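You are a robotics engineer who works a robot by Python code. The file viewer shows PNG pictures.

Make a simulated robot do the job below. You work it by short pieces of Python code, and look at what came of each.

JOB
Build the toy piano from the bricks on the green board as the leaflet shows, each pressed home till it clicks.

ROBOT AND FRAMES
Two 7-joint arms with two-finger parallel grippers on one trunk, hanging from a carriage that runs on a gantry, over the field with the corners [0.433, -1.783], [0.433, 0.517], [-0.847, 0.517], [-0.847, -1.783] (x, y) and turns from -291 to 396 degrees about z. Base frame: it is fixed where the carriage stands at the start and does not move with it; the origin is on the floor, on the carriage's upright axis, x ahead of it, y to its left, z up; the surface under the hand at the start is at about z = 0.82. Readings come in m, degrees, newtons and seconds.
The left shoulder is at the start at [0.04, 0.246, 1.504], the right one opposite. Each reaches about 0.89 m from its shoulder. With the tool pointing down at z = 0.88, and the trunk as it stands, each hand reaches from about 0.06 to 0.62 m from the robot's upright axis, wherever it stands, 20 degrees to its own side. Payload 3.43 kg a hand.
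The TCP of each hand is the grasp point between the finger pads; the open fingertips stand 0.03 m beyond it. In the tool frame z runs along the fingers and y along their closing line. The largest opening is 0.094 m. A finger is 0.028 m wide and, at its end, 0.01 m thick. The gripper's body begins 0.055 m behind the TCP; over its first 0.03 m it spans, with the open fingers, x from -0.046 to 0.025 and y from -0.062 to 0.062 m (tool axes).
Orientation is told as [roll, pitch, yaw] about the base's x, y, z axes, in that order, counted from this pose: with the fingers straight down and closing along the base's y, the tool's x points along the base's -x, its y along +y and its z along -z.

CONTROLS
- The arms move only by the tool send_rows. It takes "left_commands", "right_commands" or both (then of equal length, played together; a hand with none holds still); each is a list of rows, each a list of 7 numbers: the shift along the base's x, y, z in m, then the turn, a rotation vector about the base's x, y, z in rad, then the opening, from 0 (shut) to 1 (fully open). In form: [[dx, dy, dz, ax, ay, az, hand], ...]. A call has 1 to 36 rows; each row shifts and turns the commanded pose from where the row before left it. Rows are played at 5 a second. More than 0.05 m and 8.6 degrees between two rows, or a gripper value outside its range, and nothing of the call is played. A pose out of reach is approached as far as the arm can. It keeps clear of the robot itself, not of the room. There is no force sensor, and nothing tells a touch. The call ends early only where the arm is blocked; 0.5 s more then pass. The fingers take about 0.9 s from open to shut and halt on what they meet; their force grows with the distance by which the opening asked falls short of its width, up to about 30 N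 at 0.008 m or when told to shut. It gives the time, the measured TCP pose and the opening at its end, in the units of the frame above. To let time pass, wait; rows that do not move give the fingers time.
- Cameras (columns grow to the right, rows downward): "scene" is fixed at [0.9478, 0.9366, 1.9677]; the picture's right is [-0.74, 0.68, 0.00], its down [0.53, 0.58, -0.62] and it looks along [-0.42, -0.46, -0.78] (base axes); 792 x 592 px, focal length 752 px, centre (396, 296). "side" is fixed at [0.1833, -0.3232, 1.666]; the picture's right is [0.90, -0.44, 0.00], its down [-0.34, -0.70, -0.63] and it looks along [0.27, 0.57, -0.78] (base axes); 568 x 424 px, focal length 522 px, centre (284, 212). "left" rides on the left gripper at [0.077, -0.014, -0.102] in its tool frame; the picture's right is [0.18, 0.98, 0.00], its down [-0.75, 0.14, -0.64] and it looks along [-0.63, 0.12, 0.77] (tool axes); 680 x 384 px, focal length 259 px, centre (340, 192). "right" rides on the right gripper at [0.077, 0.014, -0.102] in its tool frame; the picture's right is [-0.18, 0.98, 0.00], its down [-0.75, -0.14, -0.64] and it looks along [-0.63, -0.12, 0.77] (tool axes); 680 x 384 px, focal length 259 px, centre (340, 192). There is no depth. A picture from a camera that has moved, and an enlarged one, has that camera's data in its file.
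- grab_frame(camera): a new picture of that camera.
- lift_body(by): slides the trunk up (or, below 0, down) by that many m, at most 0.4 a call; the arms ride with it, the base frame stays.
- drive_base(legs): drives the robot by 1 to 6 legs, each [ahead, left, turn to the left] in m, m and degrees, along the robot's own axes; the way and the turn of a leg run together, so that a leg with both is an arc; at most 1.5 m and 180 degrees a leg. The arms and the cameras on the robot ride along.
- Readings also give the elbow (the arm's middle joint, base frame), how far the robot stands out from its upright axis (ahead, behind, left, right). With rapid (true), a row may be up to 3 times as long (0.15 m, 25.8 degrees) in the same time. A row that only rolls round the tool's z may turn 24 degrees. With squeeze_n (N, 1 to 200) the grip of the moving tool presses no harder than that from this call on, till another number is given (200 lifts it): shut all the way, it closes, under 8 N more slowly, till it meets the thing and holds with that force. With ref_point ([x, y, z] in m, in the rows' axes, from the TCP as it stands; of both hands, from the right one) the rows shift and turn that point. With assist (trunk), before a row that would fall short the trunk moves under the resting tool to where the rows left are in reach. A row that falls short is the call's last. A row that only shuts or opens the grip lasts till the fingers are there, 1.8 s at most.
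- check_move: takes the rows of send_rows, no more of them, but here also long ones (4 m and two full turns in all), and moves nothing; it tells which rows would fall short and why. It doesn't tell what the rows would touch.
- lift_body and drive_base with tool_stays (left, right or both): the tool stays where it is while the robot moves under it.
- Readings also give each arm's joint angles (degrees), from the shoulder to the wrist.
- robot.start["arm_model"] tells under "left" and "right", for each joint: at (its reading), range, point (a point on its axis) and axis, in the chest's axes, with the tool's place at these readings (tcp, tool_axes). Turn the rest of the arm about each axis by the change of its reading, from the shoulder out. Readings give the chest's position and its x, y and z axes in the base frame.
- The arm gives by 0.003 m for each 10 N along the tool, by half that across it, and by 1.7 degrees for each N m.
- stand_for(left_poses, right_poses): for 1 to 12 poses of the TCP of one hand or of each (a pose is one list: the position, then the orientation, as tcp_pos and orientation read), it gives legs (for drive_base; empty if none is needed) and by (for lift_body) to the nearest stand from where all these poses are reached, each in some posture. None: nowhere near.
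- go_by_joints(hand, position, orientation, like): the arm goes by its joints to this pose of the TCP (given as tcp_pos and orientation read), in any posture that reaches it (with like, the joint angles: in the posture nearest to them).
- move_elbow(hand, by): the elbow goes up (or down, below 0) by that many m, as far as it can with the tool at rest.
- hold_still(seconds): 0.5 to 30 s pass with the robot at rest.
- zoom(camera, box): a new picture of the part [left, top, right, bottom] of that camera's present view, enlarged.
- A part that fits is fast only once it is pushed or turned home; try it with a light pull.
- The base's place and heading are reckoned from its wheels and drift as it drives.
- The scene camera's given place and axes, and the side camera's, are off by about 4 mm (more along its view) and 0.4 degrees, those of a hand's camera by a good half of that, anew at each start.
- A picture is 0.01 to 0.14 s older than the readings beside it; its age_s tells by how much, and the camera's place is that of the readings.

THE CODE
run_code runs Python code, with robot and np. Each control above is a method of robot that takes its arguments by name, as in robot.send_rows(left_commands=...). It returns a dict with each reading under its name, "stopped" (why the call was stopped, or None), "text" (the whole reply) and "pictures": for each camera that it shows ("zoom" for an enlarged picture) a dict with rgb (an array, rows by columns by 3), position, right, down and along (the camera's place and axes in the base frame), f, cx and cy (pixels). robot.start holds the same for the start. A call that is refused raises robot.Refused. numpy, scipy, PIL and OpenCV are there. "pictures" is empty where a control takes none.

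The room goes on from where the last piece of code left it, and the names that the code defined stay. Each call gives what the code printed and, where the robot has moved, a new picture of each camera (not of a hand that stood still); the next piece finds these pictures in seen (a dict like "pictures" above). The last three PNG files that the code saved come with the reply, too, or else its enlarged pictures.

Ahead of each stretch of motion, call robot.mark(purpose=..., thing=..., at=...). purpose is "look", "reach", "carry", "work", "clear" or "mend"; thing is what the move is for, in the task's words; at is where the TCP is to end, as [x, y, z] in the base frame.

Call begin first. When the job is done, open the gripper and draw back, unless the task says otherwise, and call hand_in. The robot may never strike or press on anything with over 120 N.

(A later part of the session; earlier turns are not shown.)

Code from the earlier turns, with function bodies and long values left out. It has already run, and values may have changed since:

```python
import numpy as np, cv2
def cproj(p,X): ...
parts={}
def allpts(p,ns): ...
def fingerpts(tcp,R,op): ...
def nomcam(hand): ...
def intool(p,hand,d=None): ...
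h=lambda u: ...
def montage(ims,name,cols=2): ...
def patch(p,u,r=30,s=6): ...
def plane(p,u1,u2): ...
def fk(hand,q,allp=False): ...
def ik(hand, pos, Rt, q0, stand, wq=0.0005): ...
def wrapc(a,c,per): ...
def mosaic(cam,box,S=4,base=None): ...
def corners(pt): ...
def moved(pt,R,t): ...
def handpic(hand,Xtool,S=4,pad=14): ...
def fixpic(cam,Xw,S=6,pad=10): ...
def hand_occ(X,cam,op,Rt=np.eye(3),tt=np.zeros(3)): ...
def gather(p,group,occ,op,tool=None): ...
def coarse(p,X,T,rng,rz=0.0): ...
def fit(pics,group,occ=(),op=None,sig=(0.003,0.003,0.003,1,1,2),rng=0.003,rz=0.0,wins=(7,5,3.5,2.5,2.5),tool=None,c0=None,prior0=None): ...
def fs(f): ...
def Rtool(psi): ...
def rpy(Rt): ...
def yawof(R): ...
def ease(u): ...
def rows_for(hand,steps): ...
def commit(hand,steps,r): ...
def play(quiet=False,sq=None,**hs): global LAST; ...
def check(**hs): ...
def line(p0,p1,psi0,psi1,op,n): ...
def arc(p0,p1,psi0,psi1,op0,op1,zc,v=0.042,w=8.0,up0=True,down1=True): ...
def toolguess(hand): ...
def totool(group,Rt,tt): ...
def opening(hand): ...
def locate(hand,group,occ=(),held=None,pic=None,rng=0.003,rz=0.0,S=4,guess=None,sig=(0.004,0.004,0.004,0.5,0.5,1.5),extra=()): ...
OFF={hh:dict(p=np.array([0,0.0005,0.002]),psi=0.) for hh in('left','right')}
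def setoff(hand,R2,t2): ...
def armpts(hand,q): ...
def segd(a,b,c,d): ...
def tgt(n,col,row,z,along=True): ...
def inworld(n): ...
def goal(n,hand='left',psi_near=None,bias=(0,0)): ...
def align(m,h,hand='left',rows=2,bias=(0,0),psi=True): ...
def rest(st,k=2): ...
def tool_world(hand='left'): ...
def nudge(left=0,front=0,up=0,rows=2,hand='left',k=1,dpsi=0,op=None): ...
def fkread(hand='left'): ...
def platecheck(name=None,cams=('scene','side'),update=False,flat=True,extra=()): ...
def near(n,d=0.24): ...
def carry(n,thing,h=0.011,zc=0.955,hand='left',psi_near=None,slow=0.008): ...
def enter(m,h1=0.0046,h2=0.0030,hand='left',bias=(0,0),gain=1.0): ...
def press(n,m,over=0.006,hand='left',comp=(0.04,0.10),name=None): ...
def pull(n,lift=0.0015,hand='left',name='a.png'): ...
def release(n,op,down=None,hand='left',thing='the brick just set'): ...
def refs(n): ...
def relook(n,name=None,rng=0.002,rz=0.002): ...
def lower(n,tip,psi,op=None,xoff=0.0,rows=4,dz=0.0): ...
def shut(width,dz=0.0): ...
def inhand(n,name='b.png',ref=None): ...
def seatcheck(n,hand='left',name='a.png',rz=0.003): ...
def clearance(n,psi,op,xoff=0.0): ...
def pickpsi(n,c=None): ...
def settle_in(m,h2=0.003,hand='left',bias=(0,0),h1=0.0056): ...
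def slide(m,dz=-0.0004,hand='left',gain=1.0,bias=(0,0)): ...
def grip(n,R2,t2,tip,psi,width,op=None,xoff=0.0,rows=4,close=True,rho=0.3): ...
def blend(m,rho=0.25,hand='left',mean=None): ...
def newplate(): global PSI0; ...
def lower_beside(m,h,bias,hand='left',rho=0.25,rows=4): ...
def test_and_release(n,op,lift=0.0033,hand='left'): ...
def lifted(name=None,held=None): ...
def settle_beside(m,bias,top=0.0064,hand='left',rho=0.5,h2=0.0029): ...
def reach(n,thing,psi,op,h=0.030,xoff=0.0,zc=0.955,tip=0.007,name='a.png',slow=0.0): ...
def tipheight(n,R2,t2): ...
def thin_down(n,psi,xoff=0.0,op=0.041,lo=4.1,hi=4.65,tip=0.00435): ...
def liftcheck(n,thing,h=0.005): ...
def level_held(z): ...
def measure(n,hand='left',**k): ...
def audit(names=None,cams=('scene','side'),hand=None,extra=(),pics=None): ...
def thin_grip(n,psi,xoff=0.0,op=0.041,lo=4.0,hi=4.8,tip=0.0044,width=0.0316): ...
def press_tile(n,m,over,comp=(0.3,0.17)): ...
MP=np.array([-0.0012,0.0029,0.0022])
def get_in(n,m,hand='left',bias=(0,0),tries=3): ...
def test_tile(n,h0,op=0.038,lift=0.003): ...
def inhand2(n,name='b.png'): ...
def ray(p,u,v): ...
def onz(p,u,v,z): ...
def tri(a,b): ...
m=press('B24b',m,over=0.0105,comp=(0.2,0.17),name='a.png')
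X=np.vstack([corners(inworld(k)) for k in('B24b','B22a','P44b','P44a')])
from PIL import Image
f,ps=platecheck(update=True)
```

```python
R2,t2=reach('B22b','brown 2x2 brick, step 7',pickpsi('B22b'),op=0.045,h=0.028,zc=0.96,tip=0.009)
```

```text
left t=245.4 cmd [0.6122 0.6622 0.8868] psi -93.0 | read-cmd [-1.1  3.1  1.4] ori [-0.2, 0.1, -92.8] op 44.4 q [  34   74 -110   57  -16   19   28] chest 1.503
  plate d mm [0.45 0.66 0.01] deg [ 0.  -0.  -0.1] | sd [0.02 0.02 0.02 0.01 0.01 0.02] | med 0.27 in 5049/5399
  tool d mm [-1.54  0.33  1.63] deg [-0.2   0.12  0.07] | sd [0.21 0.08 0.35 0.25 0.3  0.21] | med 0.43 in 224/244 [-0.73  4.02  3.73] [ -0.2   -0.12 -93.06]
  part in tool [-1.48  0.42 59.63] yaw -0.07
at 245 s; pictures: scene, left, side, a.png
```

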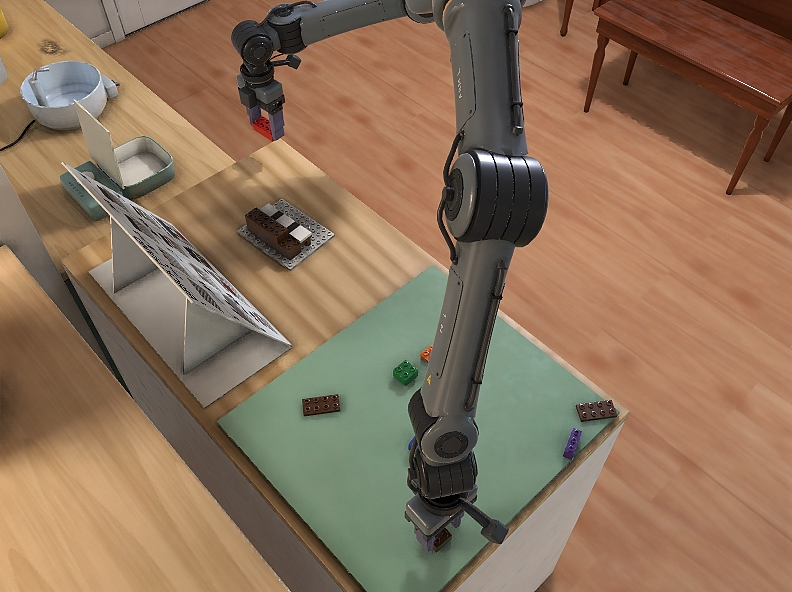

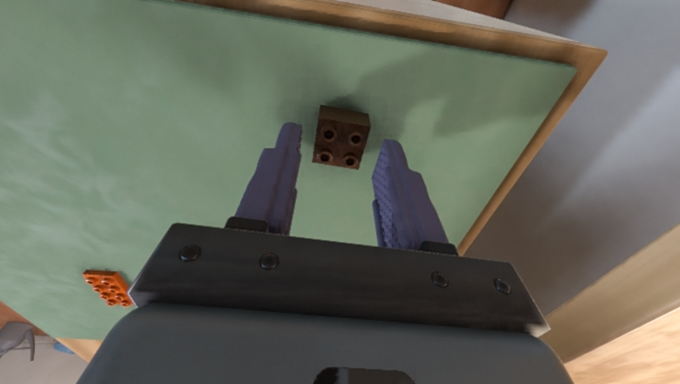

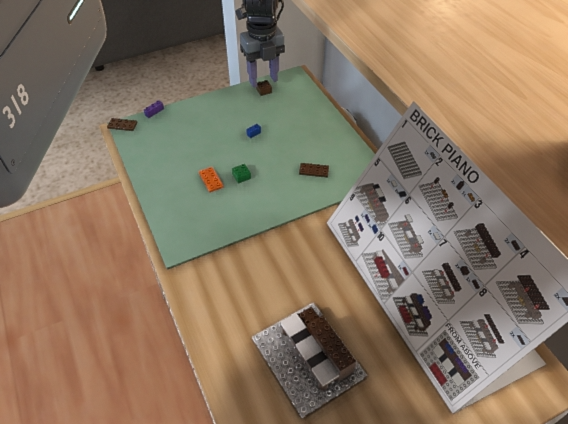

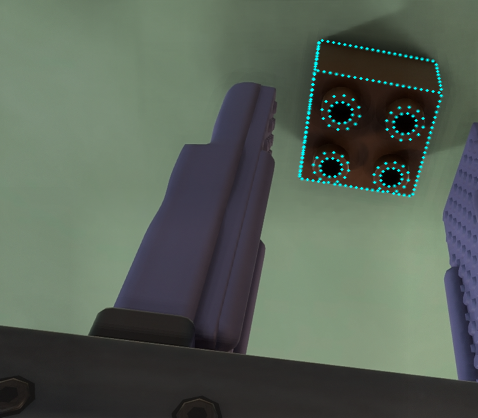

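```python
grip('B22b',R2,t2,0.0095,pickpsi('B22b'),0.0316,op=0.044,rho=0.4)
pic=inhand2('B22b')
```

```text
left t=247.5 cmd [0.6122 0.6615 0.8677] psi -93.0 | read-cmd [-2.1  2.7 -0.7] ori [-0.2, 0.1, -92.8] op 30.5 q [  31   70 -110   52  -14   21   30] chest 1.503
  tool d mm [-0.61 -0.26 -1.28] deg [-0.07  0.11 -0.44] | sd [0.2  0.1  0.32 0.35 0.27 0.3 ] | med 0.35 in 143/171 [-0.32  3.7   1.47] [ -0.07  -0.11 -93.57]
  part d mm [0.01 0.04 0.03] deg [-0.11  0.12 -0.09] | sd [0.2  0.17 0.31 0.44 0.31 0.34] | med 0.41 in 147/171
  in hand [-0.59 -0.21 38.25] [  -0.18   -0.23 -179.47]
at 248 s; pictures: scene, left, side, b.png
```

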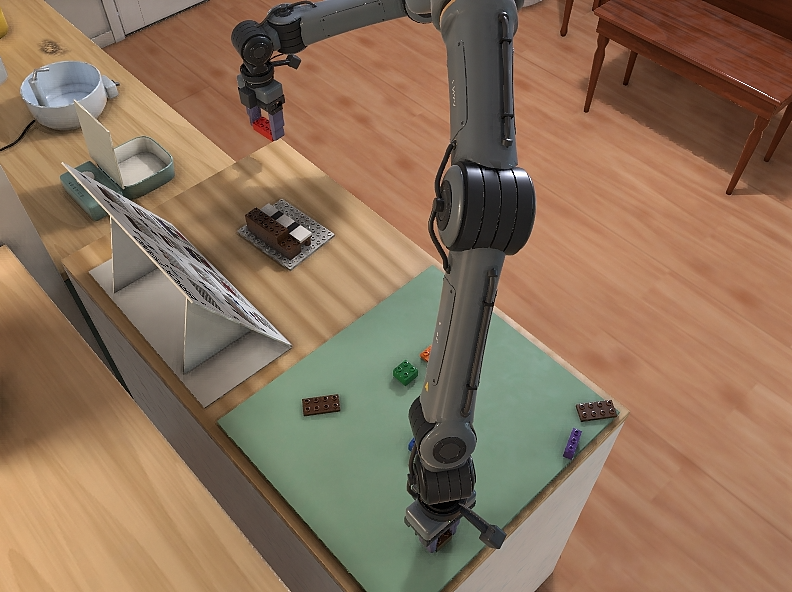

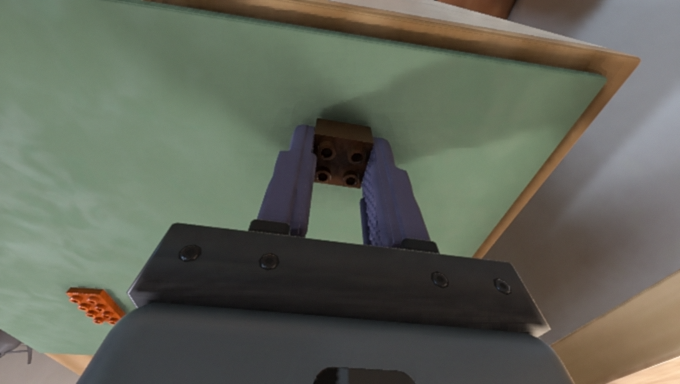

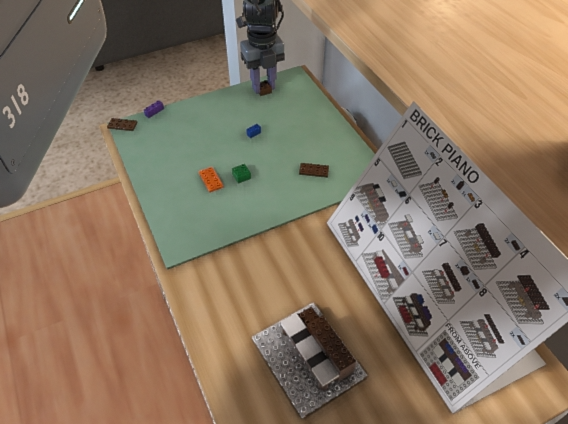

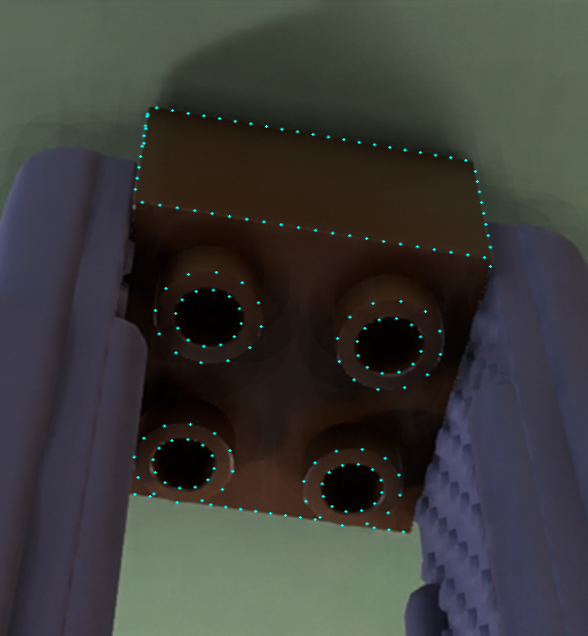

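```python
OFFP=dict(p=MP-parts['Base']['R']@np.array([0.0003,-0.0006,0]),psi=-0.15)
carry('B22b','brown 2x2 brick, step 7',h=0.023,zc=0.97,slow=0.006)
OFF['left']['p']=MP.copy()
m=measure('B22b',update=True,rz=0.003)
```

```text
left t=252.8 cmd [0.4128 0.0402 0.913 ] psi -84.7 | read-cmd [-2.2  3.1  0.2] ori [0.1, 0.0, -84.5] op 30.5 q [ 49  21 -98  89 -63 -37  97] chest 1.504
  fk-cmd [-0.3  3.5  0.5]
  tool d mm [-1.33 -0.84 -0.16] deg [-0.15  0.09  0.31] | sd [0.05 0.06 0.09 0.05 0.05 0.03] | med 0.33 in 1338/1439 off [-0.42  4.36  2.04] [ -0.15  -0.09 -84.53]
  part d mm [ 0.12 -0.12 -0.12] deg [ 0.21  0.08 -0.04] | sd [0.18 0.14 0.26 0.34 0.28 0.27] | med 0.56 in 150/171 in hand [-0.47 -0.33 38.13]
  ERR part-seat mm (left,front,up) [ 1.74 -1.31 22.96] deg [0.2  0.2  0.36]
at 253 s; pictures: scene, left, side, a.png
```

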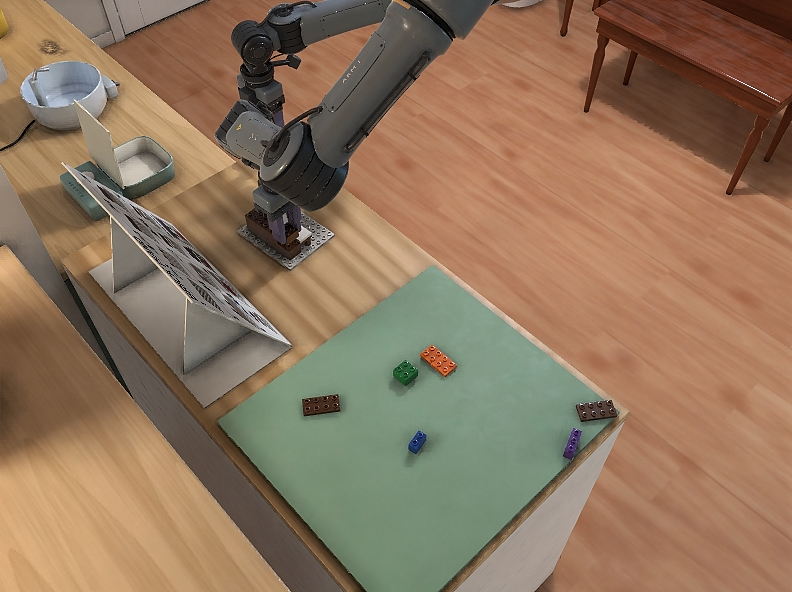

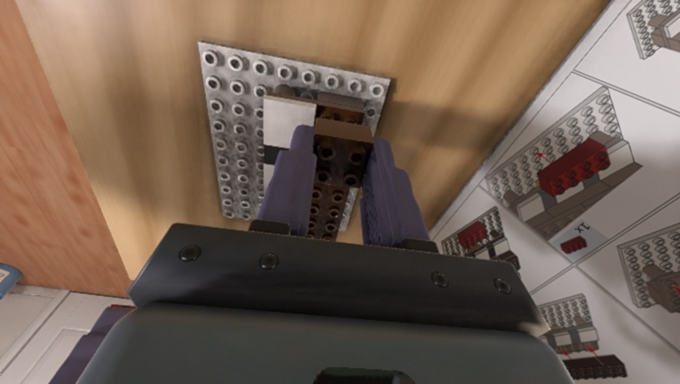

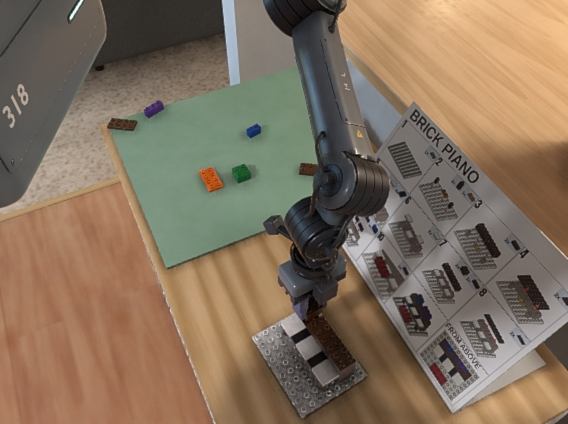

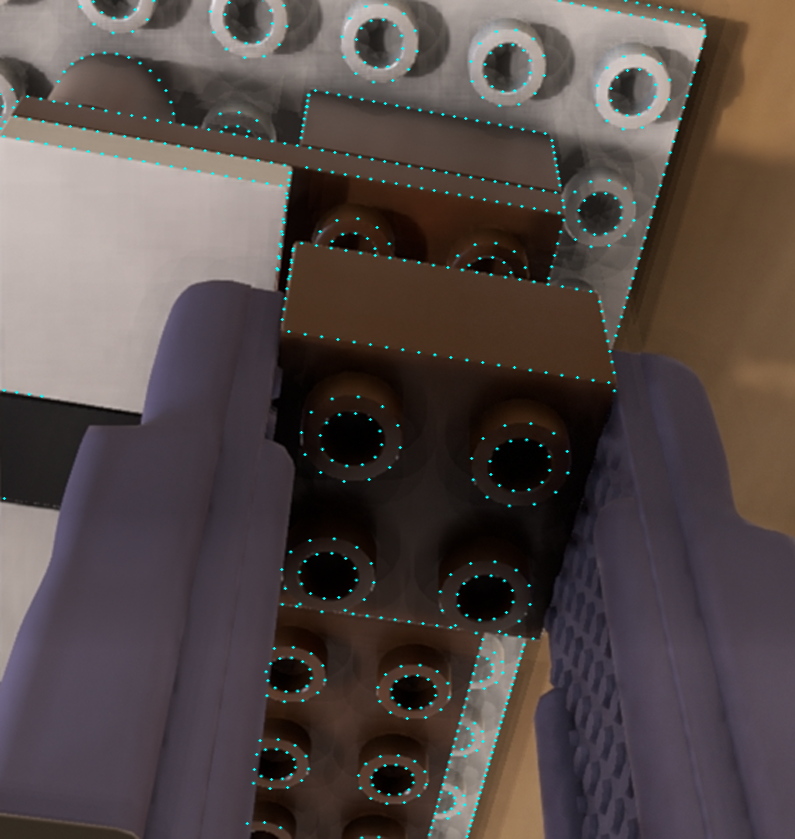

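```python
robot.mark(purpose='work',thing='press the brown 2x2 brick home, step 7',at=list(map(float,goal('B22b')[1])))
lower_beside(m,0.0055,(0.0008,-0.0006),rho=0.45)
m=measure('B22b',rng=0.002,rz=0.002,update=False)
if 0.0044<m['e'][2]<0.0062 and np.hypot(*m['e'][:2])<0.0025:
    m=get_in('B22b',m)
```

```text
left t=254.0 cmd [0.4126 0.04   0.8955] psi -85.0 | read-cmd [-1.1  1.4 -0.6] ori [0.1, 0.0, -85.0] op 30.5 q [ 48  20 -99  85 -60 -37  94] chest 1.504
  tool d mm [ 0.68 -0.   -1.03] deg [-0.15  0.09 -0.13] | sd [0.05 0.05 0.09 0.05 0.05 0.03] | med 0.34 in 1185/1286 off [-0.71  2.93  1.1 ] [ -0.15  -0.09 -85.01]
  part d mm [ 0.16 -0.04 -0.16] deg [0.07 0.09 0.08] | sd [0.17 0.13 0.26 0.34 0.27 0.26] | med 0.51 in 143/171 in hand [-0.31 -0.37 37.98]
  ERR part-seat mm (left,front,up) [ 0.33 -0.63  4.63] deg [ 0.29  0.29 -0.21]
left t=255.1 cmd [0.412  0.0396 0.8936] psi -84.8 | read-cmd [-0.8  1.6 -0.1] ori [0.1, 0.0, -85.0] op 30.5 q [ 48  20 -99  85 -60 -37  94] chest 1.504
  tool d mm [-0.07  0.17  0.81] deg [-0.08  0.16 -0.07] | sd [0.05 0.04 0.09 0.05 0.05 0.03] | med 0.35 in 1172/1281 off [-0.86  3.07  1.91] [ -0.08  -0.16 -84.88]
  part d mm [ 0.16 -0.   -0.13] deg [0.01 0.13 0.08] | sd [0.17 0.15 0.26 0.36 0.27 0.26] | med 0.56 in 136/171 in hand [-0.31 -0.33 38.  ]
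  ERR part-seat mm (left,front,up) [0.1  0.05 3.59] deg [ 0.26  0.15 -0.07]
at 255 s; pictures: scene, left, side, a.png
```

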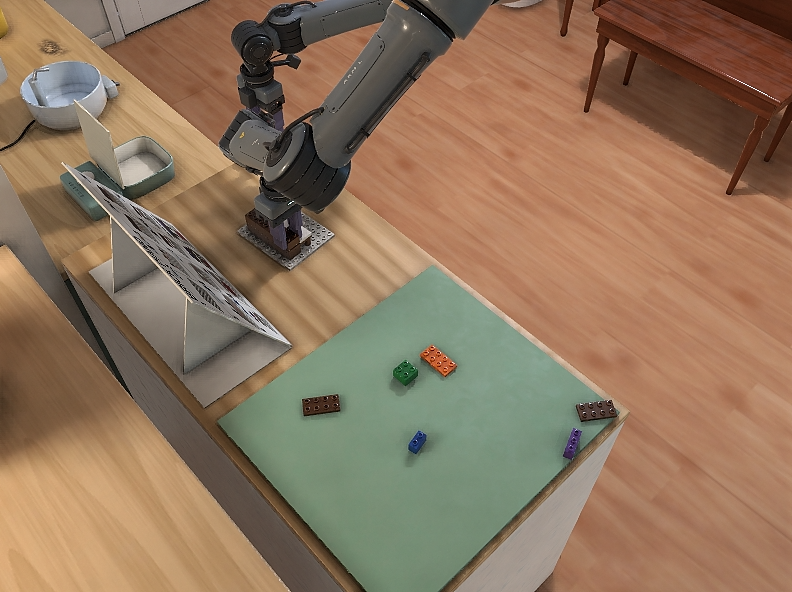

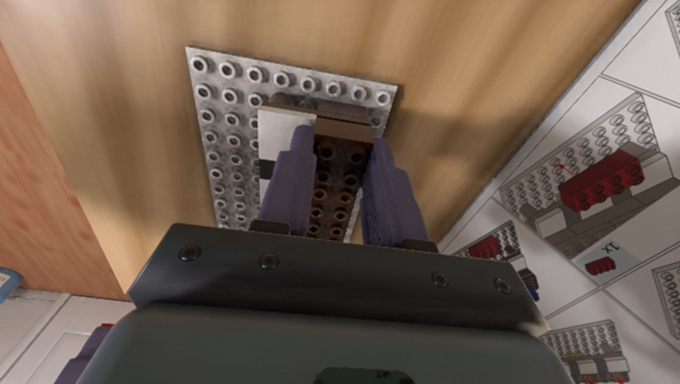

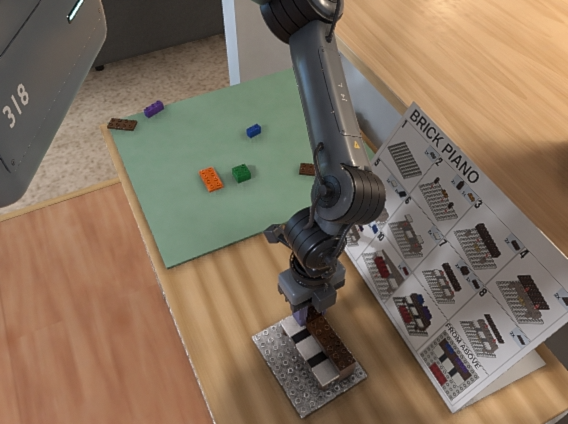

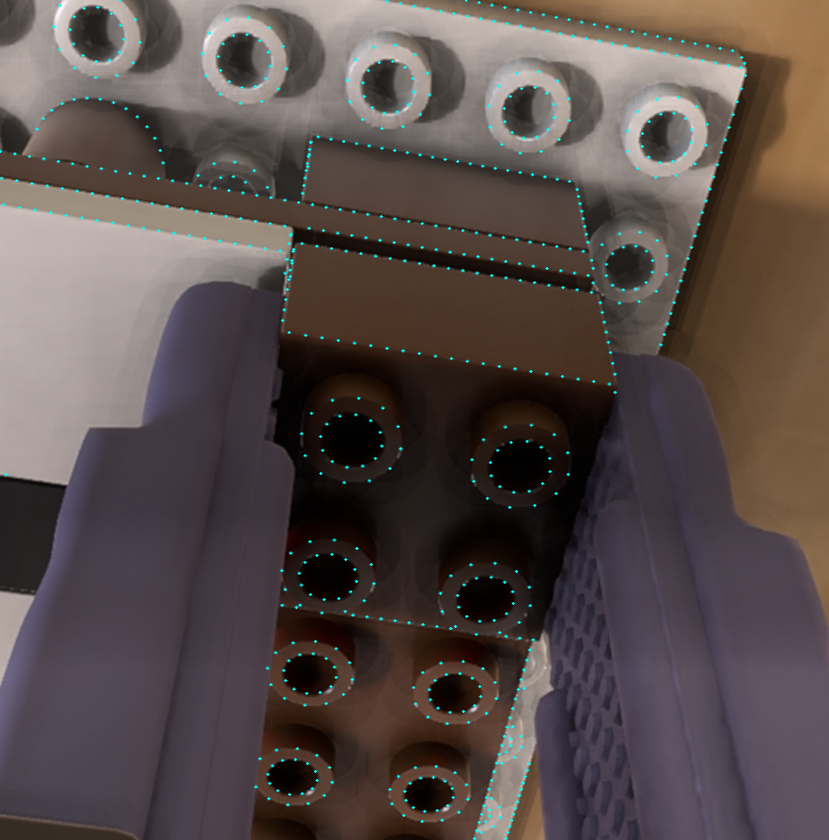

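```python
m=press('B22b',m,over=0.012,comp=(0.2,0.17),name='a.png')
def views(names,extra=(),g=0.6,pad=(30,30,30,90),ps=None):
    X=np.vstack([corners(inworld(k)) for k in names])
    ps=ps or [fixpic(c,X) for c in('scene','side')]
    for i,p in enumerate(ps):
        u=cproj(p,X);Hh,Ww=p['rgb'].shape[:2];b=[int(max(0,u[:,0].min()-pad[0])),int(max(0,u[:,1].min()-pad[1])),int(min(Ww,u[:,0].max()+pad[2])),int(min(Hh,u[:,1].max()+pad[3]))]
        Image.fromarray(np.clip((p['rgb'][b[1]:b[3],b[0]:b[2]]/255.)**g*255,0,255).astype(np.uint8)).resize(((b[2]-b[0])*2,(b[3]-b[1])*2),Image.BICUBIC).save('v%d.png'%i)
ps,grp=audit(['P44a','P44b','B22a','B24b','B22b','W2','K2','W1','K1','W3'],extra=['B22b'])
views(('B24b','B22a','P44b','P44a'),ps=ps)
```

```text
left t=256.6 cmd [0.4098 0.0418 0.878 ] psi -84.8 | read-cmd [ 1.1  0.2 12.4] ori [-0.1, -0.1, -84.9] op 30.5 q [ 47  20 -99  84 -59 -37  93] chest 1.504
  tool d mm [ 0.07  0.01 -0.11] deg [-0.11  0.16 -0.  ] | sd [0.05 0.04 0.09 0.06 0.06 0.03] | med 0.33 in 1137/1243 off [ 1.45  0.9  13.81] [ -0.11  -0.16 -84.88]
  part d mm [ 0.01  0.04 -0.18] deg [-0.   -0.14  0.05] | sd [0.23 0.13 0.31 0.34 0.31 0.22] | med 0.62 in 135/147 in hand [-0.46 -0.29 37.96]
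  ERR part-seat mm (left,front,up) [-0.04 -0.02 -0.07] deg [-0.    0.14 -0.05]
  base d mm [-0.22  0.04 -0.08] deg [-0.01  0.04 -0.11] | sd [0.03 0.04 0.05 0.06 0.06 0.02] | med 0.17 in 2309/2363
  P44a  d mm [-0.01  0.   -0.17] deg [ 0.   -0.02  0.  ] | sd [0.16 0.17 0.74 0.79 0.92 0.18] | med 0.14 in 52/64
  P44b  d mm [ 0.06  0.   -0.16] deg [ 0.04  0.12 -0.01] | sd [0.14 0.19 0.38 0.61 0.62 0.18] | med 0.27 in 63/73
  B22a  d mm [-0.04  0.04 -0.07] deg [0.04 0.19 0.01] | sd [0.17 0.17 0.61 0.52 0.5  0.18] | med 0.26 in 196/200
  B24b  d mm [-0.06  0.01 -0.08] deg [-0.11  0.37 -0.03] | sd [0.15 0.17 0.41 0.36 0.44 0.15] | med 0.26 in 259/278
  B22b  d mm [ 0.02 -0.01 -0.03] deg [ 0.2   0.06 -0.01] | sd [0.17 0.19 0.39 0.62 0.59 0.19] | med 0.37 in 106/120
  W2    d mm [-0.06  0.04  0.05] deg [-0.02  0.23  0.03] | sd [0.14 0.17 0.56 0.75 0.76 0.18] | med 0.32 in 126/132
  K2    d mm [-0.12  0.1   0.71] deg [-0.16 -0.02 -0.02] | sd [0.16 0.18 0.61 0.98 0.85 0.2 ] | med 0.43 in 41/45
  W1    d mm [-0.05  0.03  0.37] deg [ 0.62  0.22 -0.01] | sd [0.13 0.16 0.45 0.71 0.76 0.19] | med 0.29 in 102/108
  K1    d mm [-0.   -0.03 -0.04] deg [0.39 0.18 0.  ] | sd [0.15 0.18 0.58 0.93 0.85 0.2 ] | med 0.57 in 55/79
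  W3    d mm [0.01 0.04 0.08] deg [-0.16  0.03 -0.01] | sd [0.15 0.15 0.19 0.69 0.77 0.19] | med 0.11 in 79/80
at 257 s; pictures: scene, left, side, a.png, v0.png, v1.png
```

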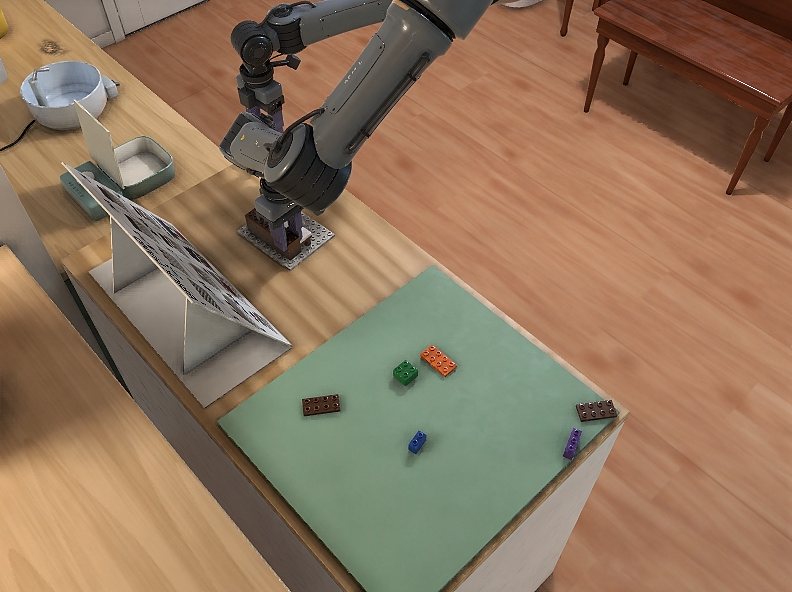

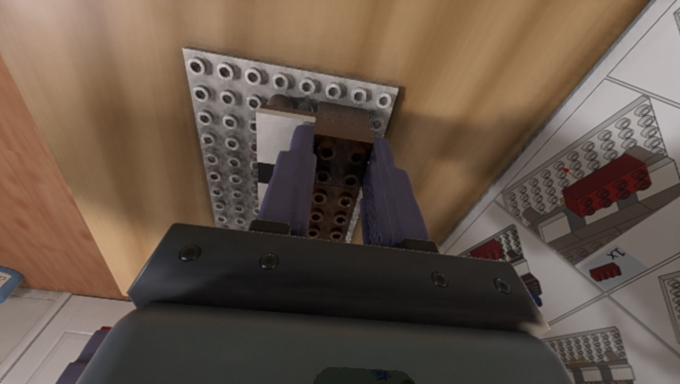

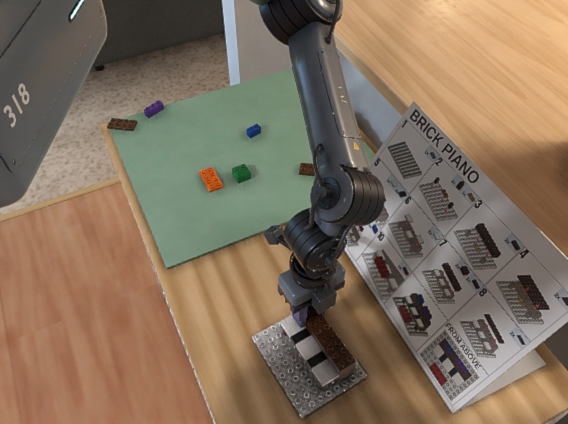

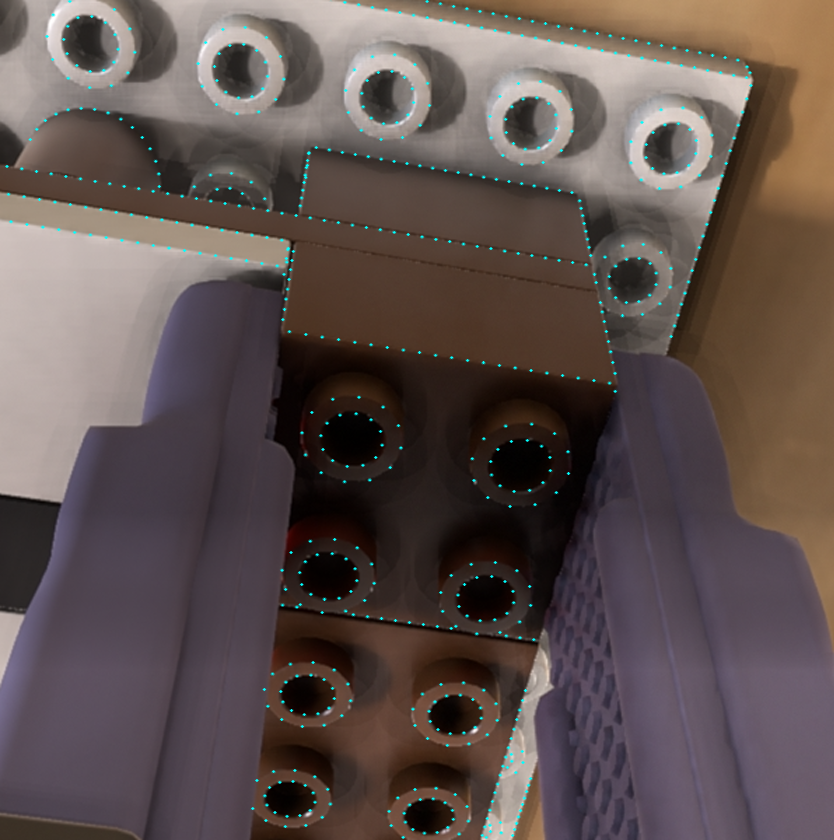

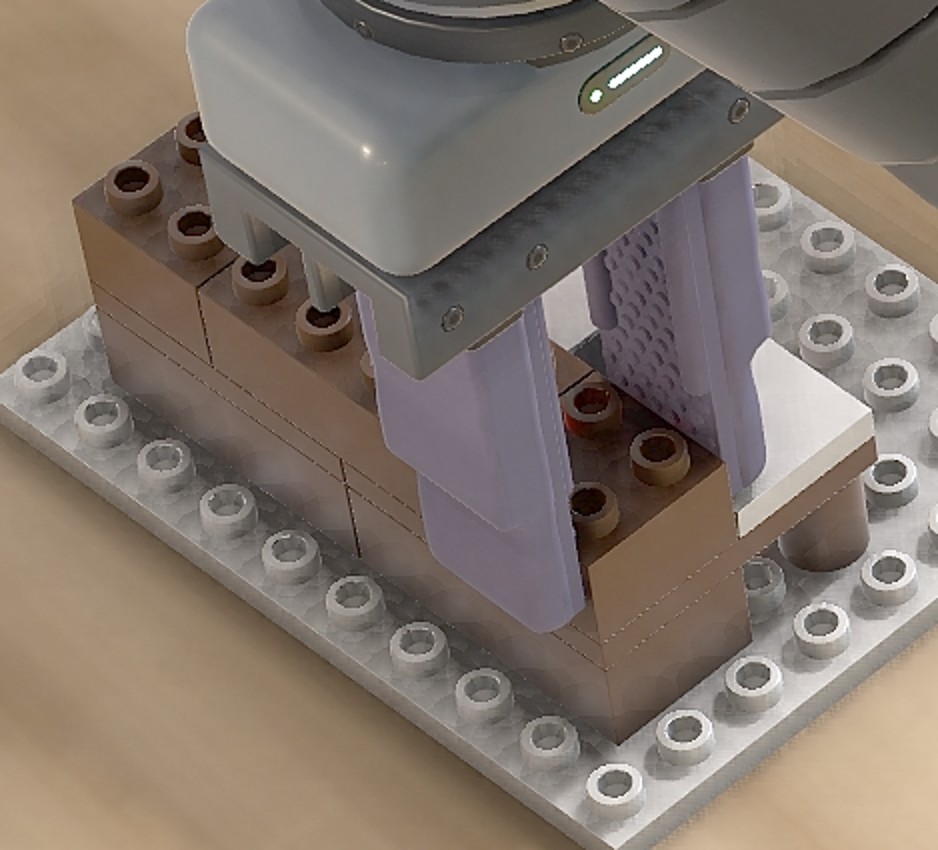

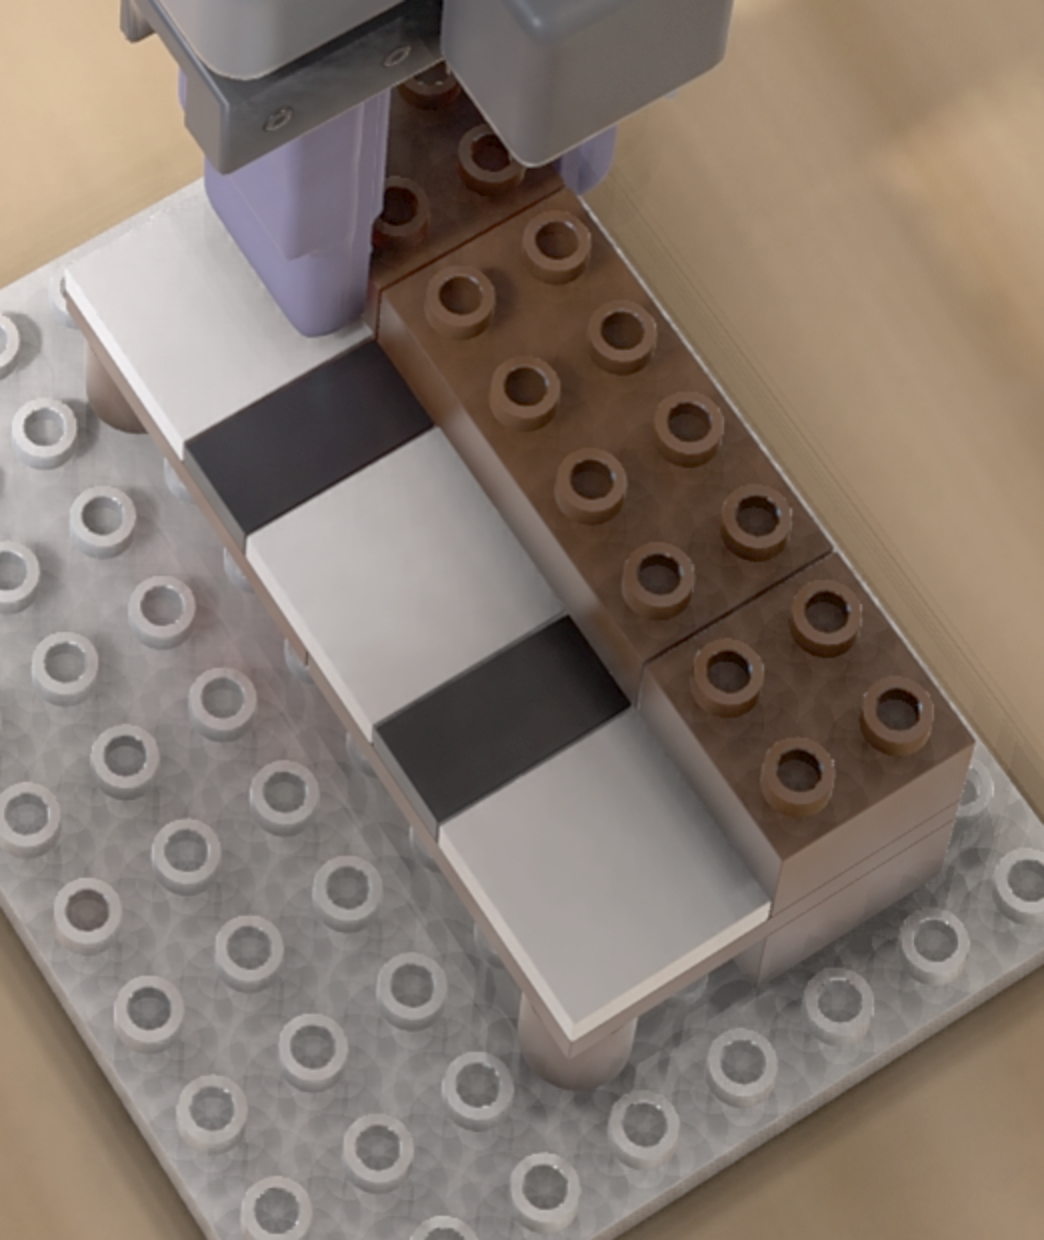

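```python
f,ps=platecheck(update=True);newplate()
test_and_release('B22b',op=0.039,lift=0.003)
print(pickpsi('P24a'),parts['P24a']['t'],clearance('P24a',pickpsi('P24a'),0.045))
```

```text
plate d mm [-0.2   0.05 -0.01] deg [-0.    0.   -0.11] | sd [0.02 0.02 0.02 0.01 0.01 0.02] | med 0.24 in 3460/3756
left t=257.8 cmd [0.412  0.0396 0.893 ] psi -84.8 | read-cmd [-3.1  3.  -0.6] ori [0.0, 0.2, -85.1] op 30.5 q [  48   20 -100   85  -60  -36   94] chest 1.504
  tool d mm [ 0.11  0.12 -0.13] deg [-0.14  0.25 -0.06] | sd [0.04 0.04 0.08 0.05 0.05 0.03] | med 0.34 in 1173/1244 off [-0.91  3.09 -1.22] [ -0.14  -0.25 -84.94]
  part d mm [-0.01  0.04  0.01] deg [0.02 0.04 0.06] | sd [0.25 0.16 0.28 0.38 0.36 0.28] | med 0.52 in 119/134 in hand [-0.48 -0.29 38.15]
  ERR part-seat mm (left,front,up) [-0.11 -0.01 -0.28] deg [ 0.08  0.2  -0.01]
  plate lifted by about 3.1 mm reading says [-3.1  3.   2.4]
  plate d mm [-1.75  1.49  2.53] deg [ 0.38 -0.   -0.09] | sd [0.03 0.04 0.04 0.05 0.05 0.02] | med 0.22 in 3343/3742
  PULL: base rose 2.87 mm there; part over seat -0.28
-34.046116161195826 [0.5934 0.3626 0.8309] {}
at 259 s; pictures: scene, left, side, 2353_zoom.png, 2354_zoom.png, 2355_zoom.png
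```

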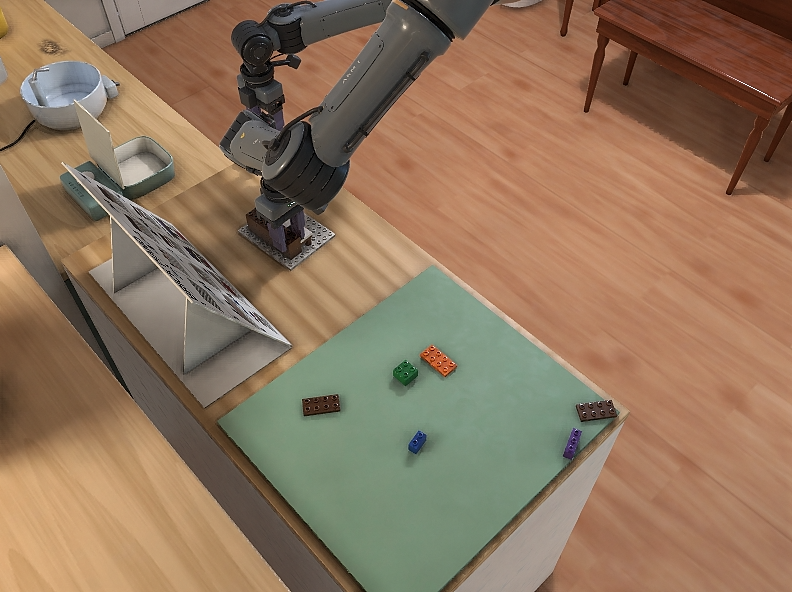

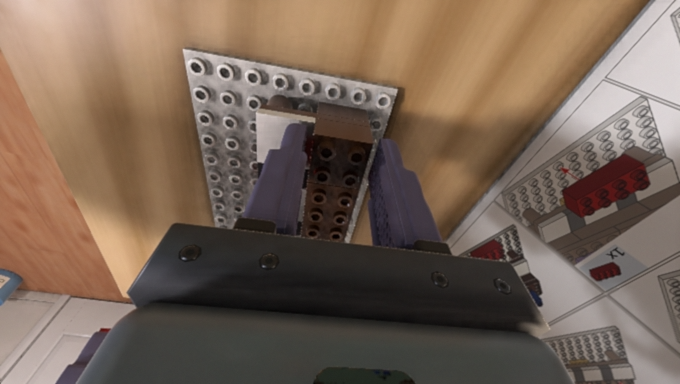

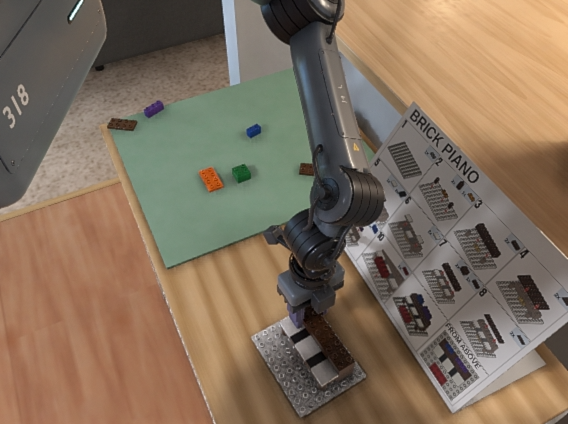

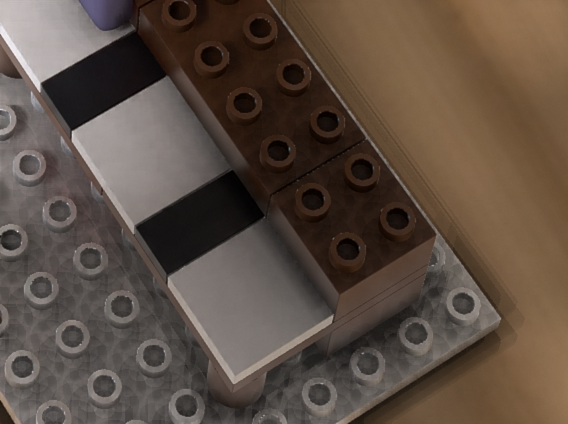

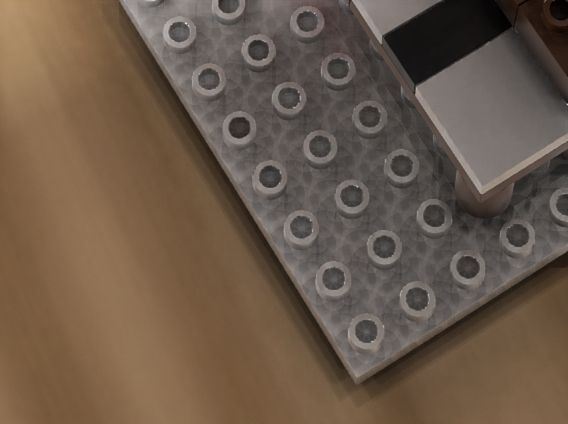

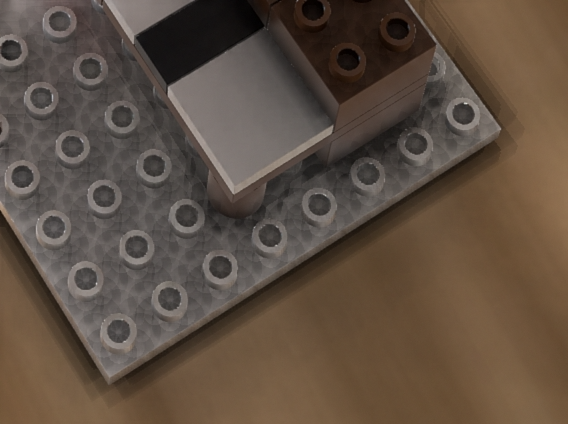

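```python
R2,t2=reach('P24a','brown 2x4 plate, step 8',pickpsi('P24a'),op=0.045,h=0.020,zc=0.96,tip=0.002)
```

```text
left t=261.9 cmd [0.594  0.3602 0.8788] psi -33.9 | read-cmd [-0.3  6.3  1. ] ori [-0.1, 0.2, -34.3] op 45.6 q [ 40  64 -93  85 -39 -16 100] chest 1.504
  plate d mm [-1.28  0.31 -0.  ] deg [ 0.    0.   -0.15] | sd [0.02 0.02 0.02 0.01 0.01 0.02] | med 0.22 in 5036/5352
  tool d mm [-2.27 -3.52  0.24] deg [ 0.01 -0.09 -0.2 ] | sd [0.11 0.08 0.25 0.32 0.24 0.1 ] | med 0.25 in 306/342 [-0.46  6.55  2.35] [  0.01   0.09 -34.25]
  part in tool [-2.3  -3.52 50.24] yaw 0.2
at 262 s; pictures: scene, left, side, a.png
```

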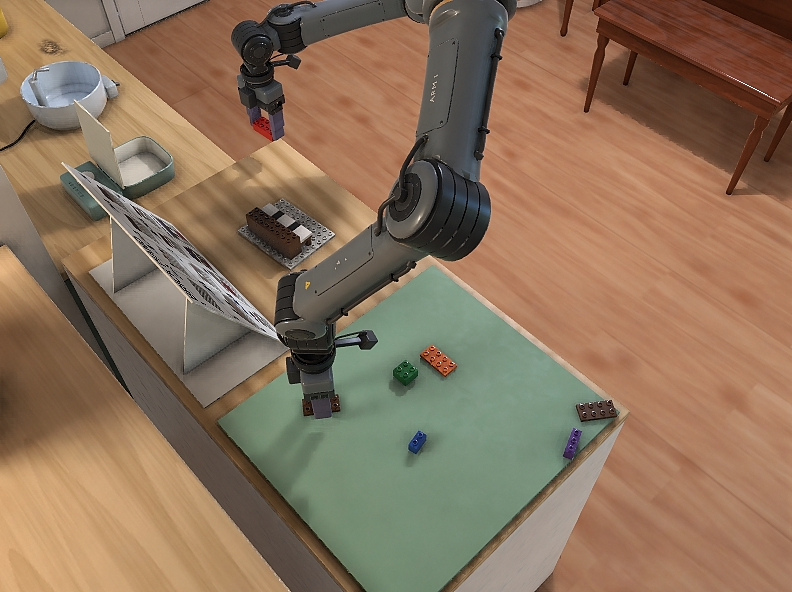

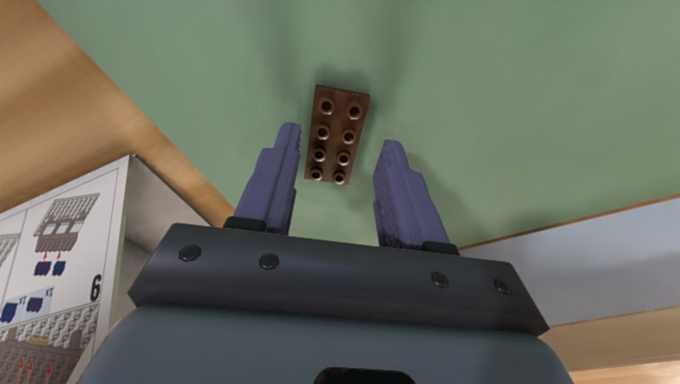

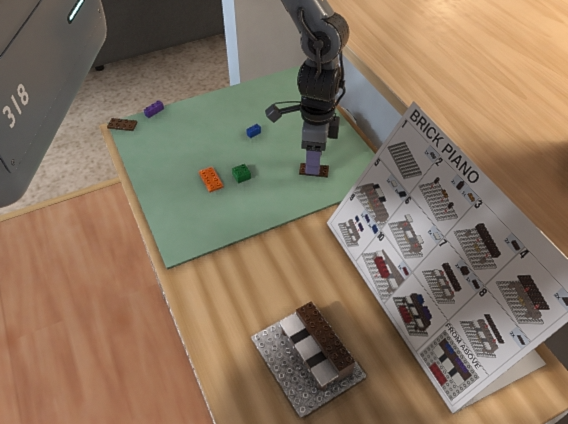

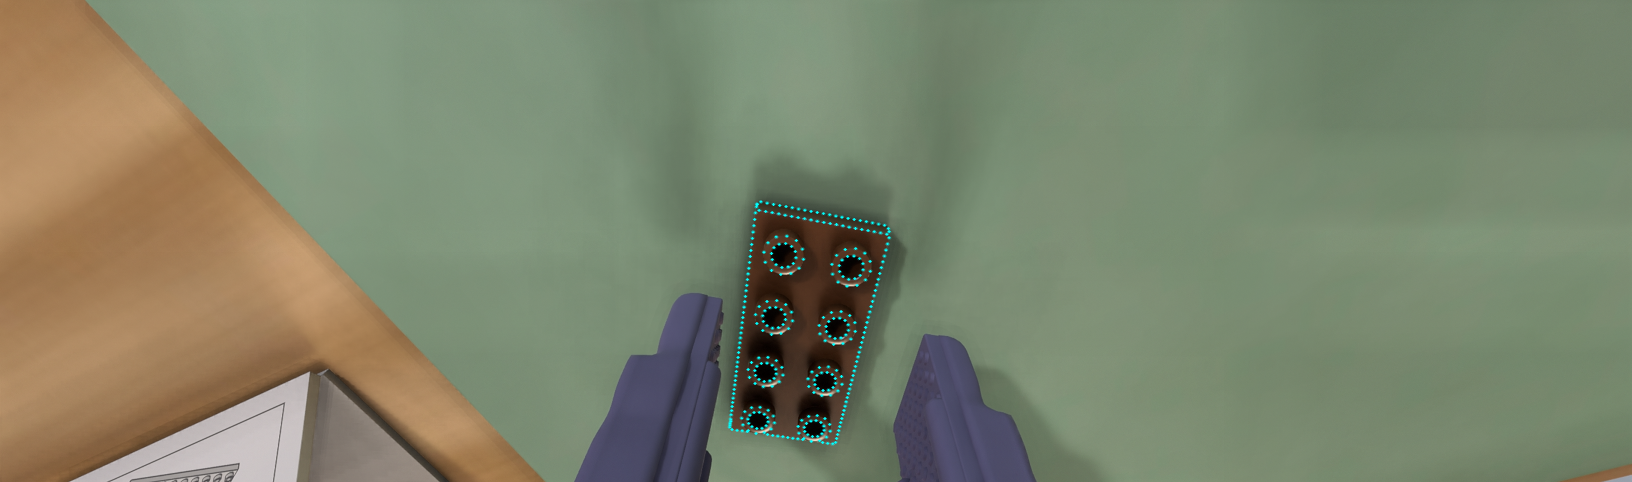

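```python
grip('P24a',R2,t2,0.0026,pickpsi('P24a'),0.0316,op=0.044,rho=0.45)
pic=inhand2('P24a')
```

```text
left t=264.0 cmd [0.594  0.3583 0.8613] psi -33.8 | read-cmd [-1.6  4.2  1.4] ori [-0.2, 0.3, -33.7] op 31.0 q [ 38  61 -93  81 -38 -15 100] chest 1.504
  tool d mm [ 0.04 -0.28  0.3 ] deg [-0.09 -0.2   0.14] | sd [0.14 0.06 0.23 0.31 0.23 0.11] | med 0.38 in 260/316 [-0.23  4.46  2.51] [ -0.09   0.2  -33.91]
  part d mm [-0.03  0.    0.02] deg [-0.03 -0.07  0.01] | sd [0.15 0.07 0.22 0.37 0.25 0.12] | med 0.40 in 259/316
  in hand [ 0.01 -0.27 32.93] [ -0.12   0.27 179.86]
at 264 s; pictures: scene, left, side, b.png
```

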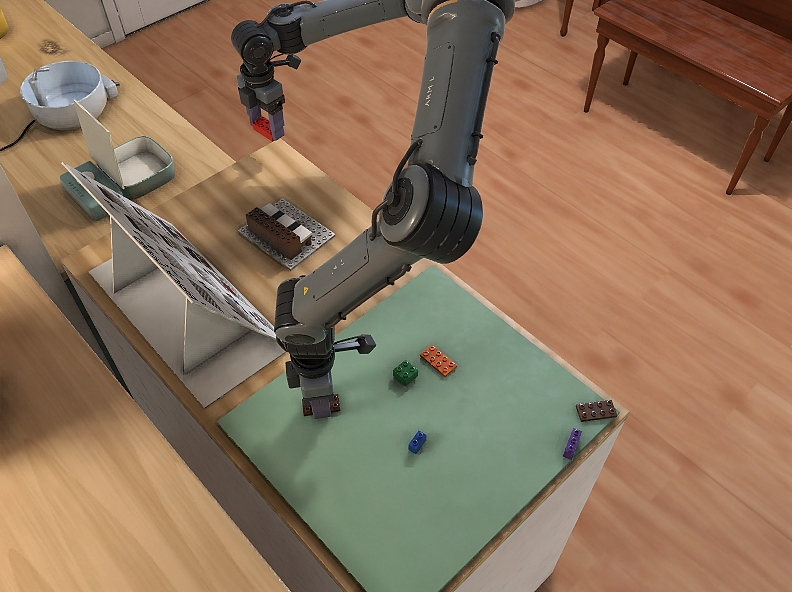

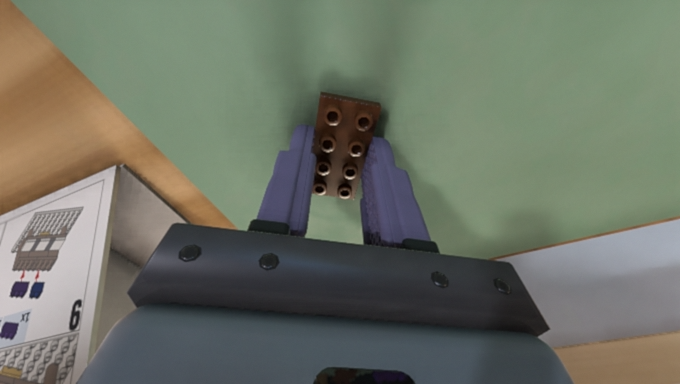

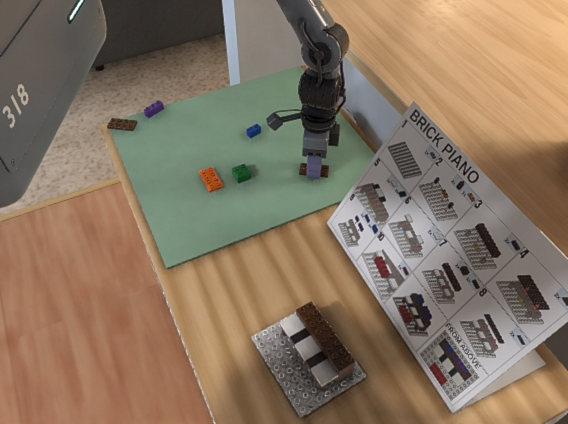

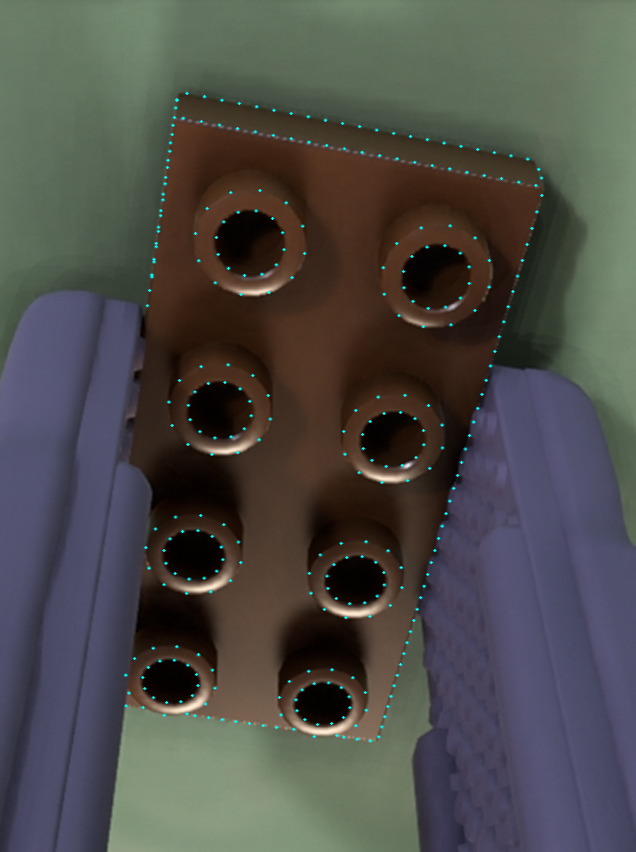

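```python
MP=np.array([-0.0009,0.0033,0.0019])
OFFP=dict(p=MP.copy(),psi=-0.15)
carry('P24a','brown 2x4 plate, step 8',h=0.010,zc=0.975)
m=measure('P24a',update=True,rz=0.003)
```

```text
left t=268.5 cmd [ 0.4184 -0.0406  0.9142] psi -84.3 | read-cmd [-1.3  1.8  0.4] ori [0.0, -0.2, -84.3] op 31.0 q [ 52   8 -98  73 -64 -32  96] chest 1.503
  fk-cmd [-0.2  2.7  0.2]
  tool d mm [-0.27 -0.33 -0.14] deg [-0.14  0.27  0.14] | sd [0.03 0.05 0.1  0.05 0.06 0.03] | med 0.36 in 895/986 off [-0.54  3.75  1.76] [ -0.14  -0.27 -84.29]
  part d mm [-0.05 -0.01  0.14] deg [ 0.08 -0.02  0.03] | sd [0.13 0.06 0.2  0.3  0.21 0.11] | med 0.38 in 295/317 in hand [-0.04 -0.28 33.07]
  ERR part-seat mm (left,front,up) [ 0.21 -0.31  9.72] deg [-0.57  0.05  0.12]
at 269 s; pictures: scene, left, side, a.png
```

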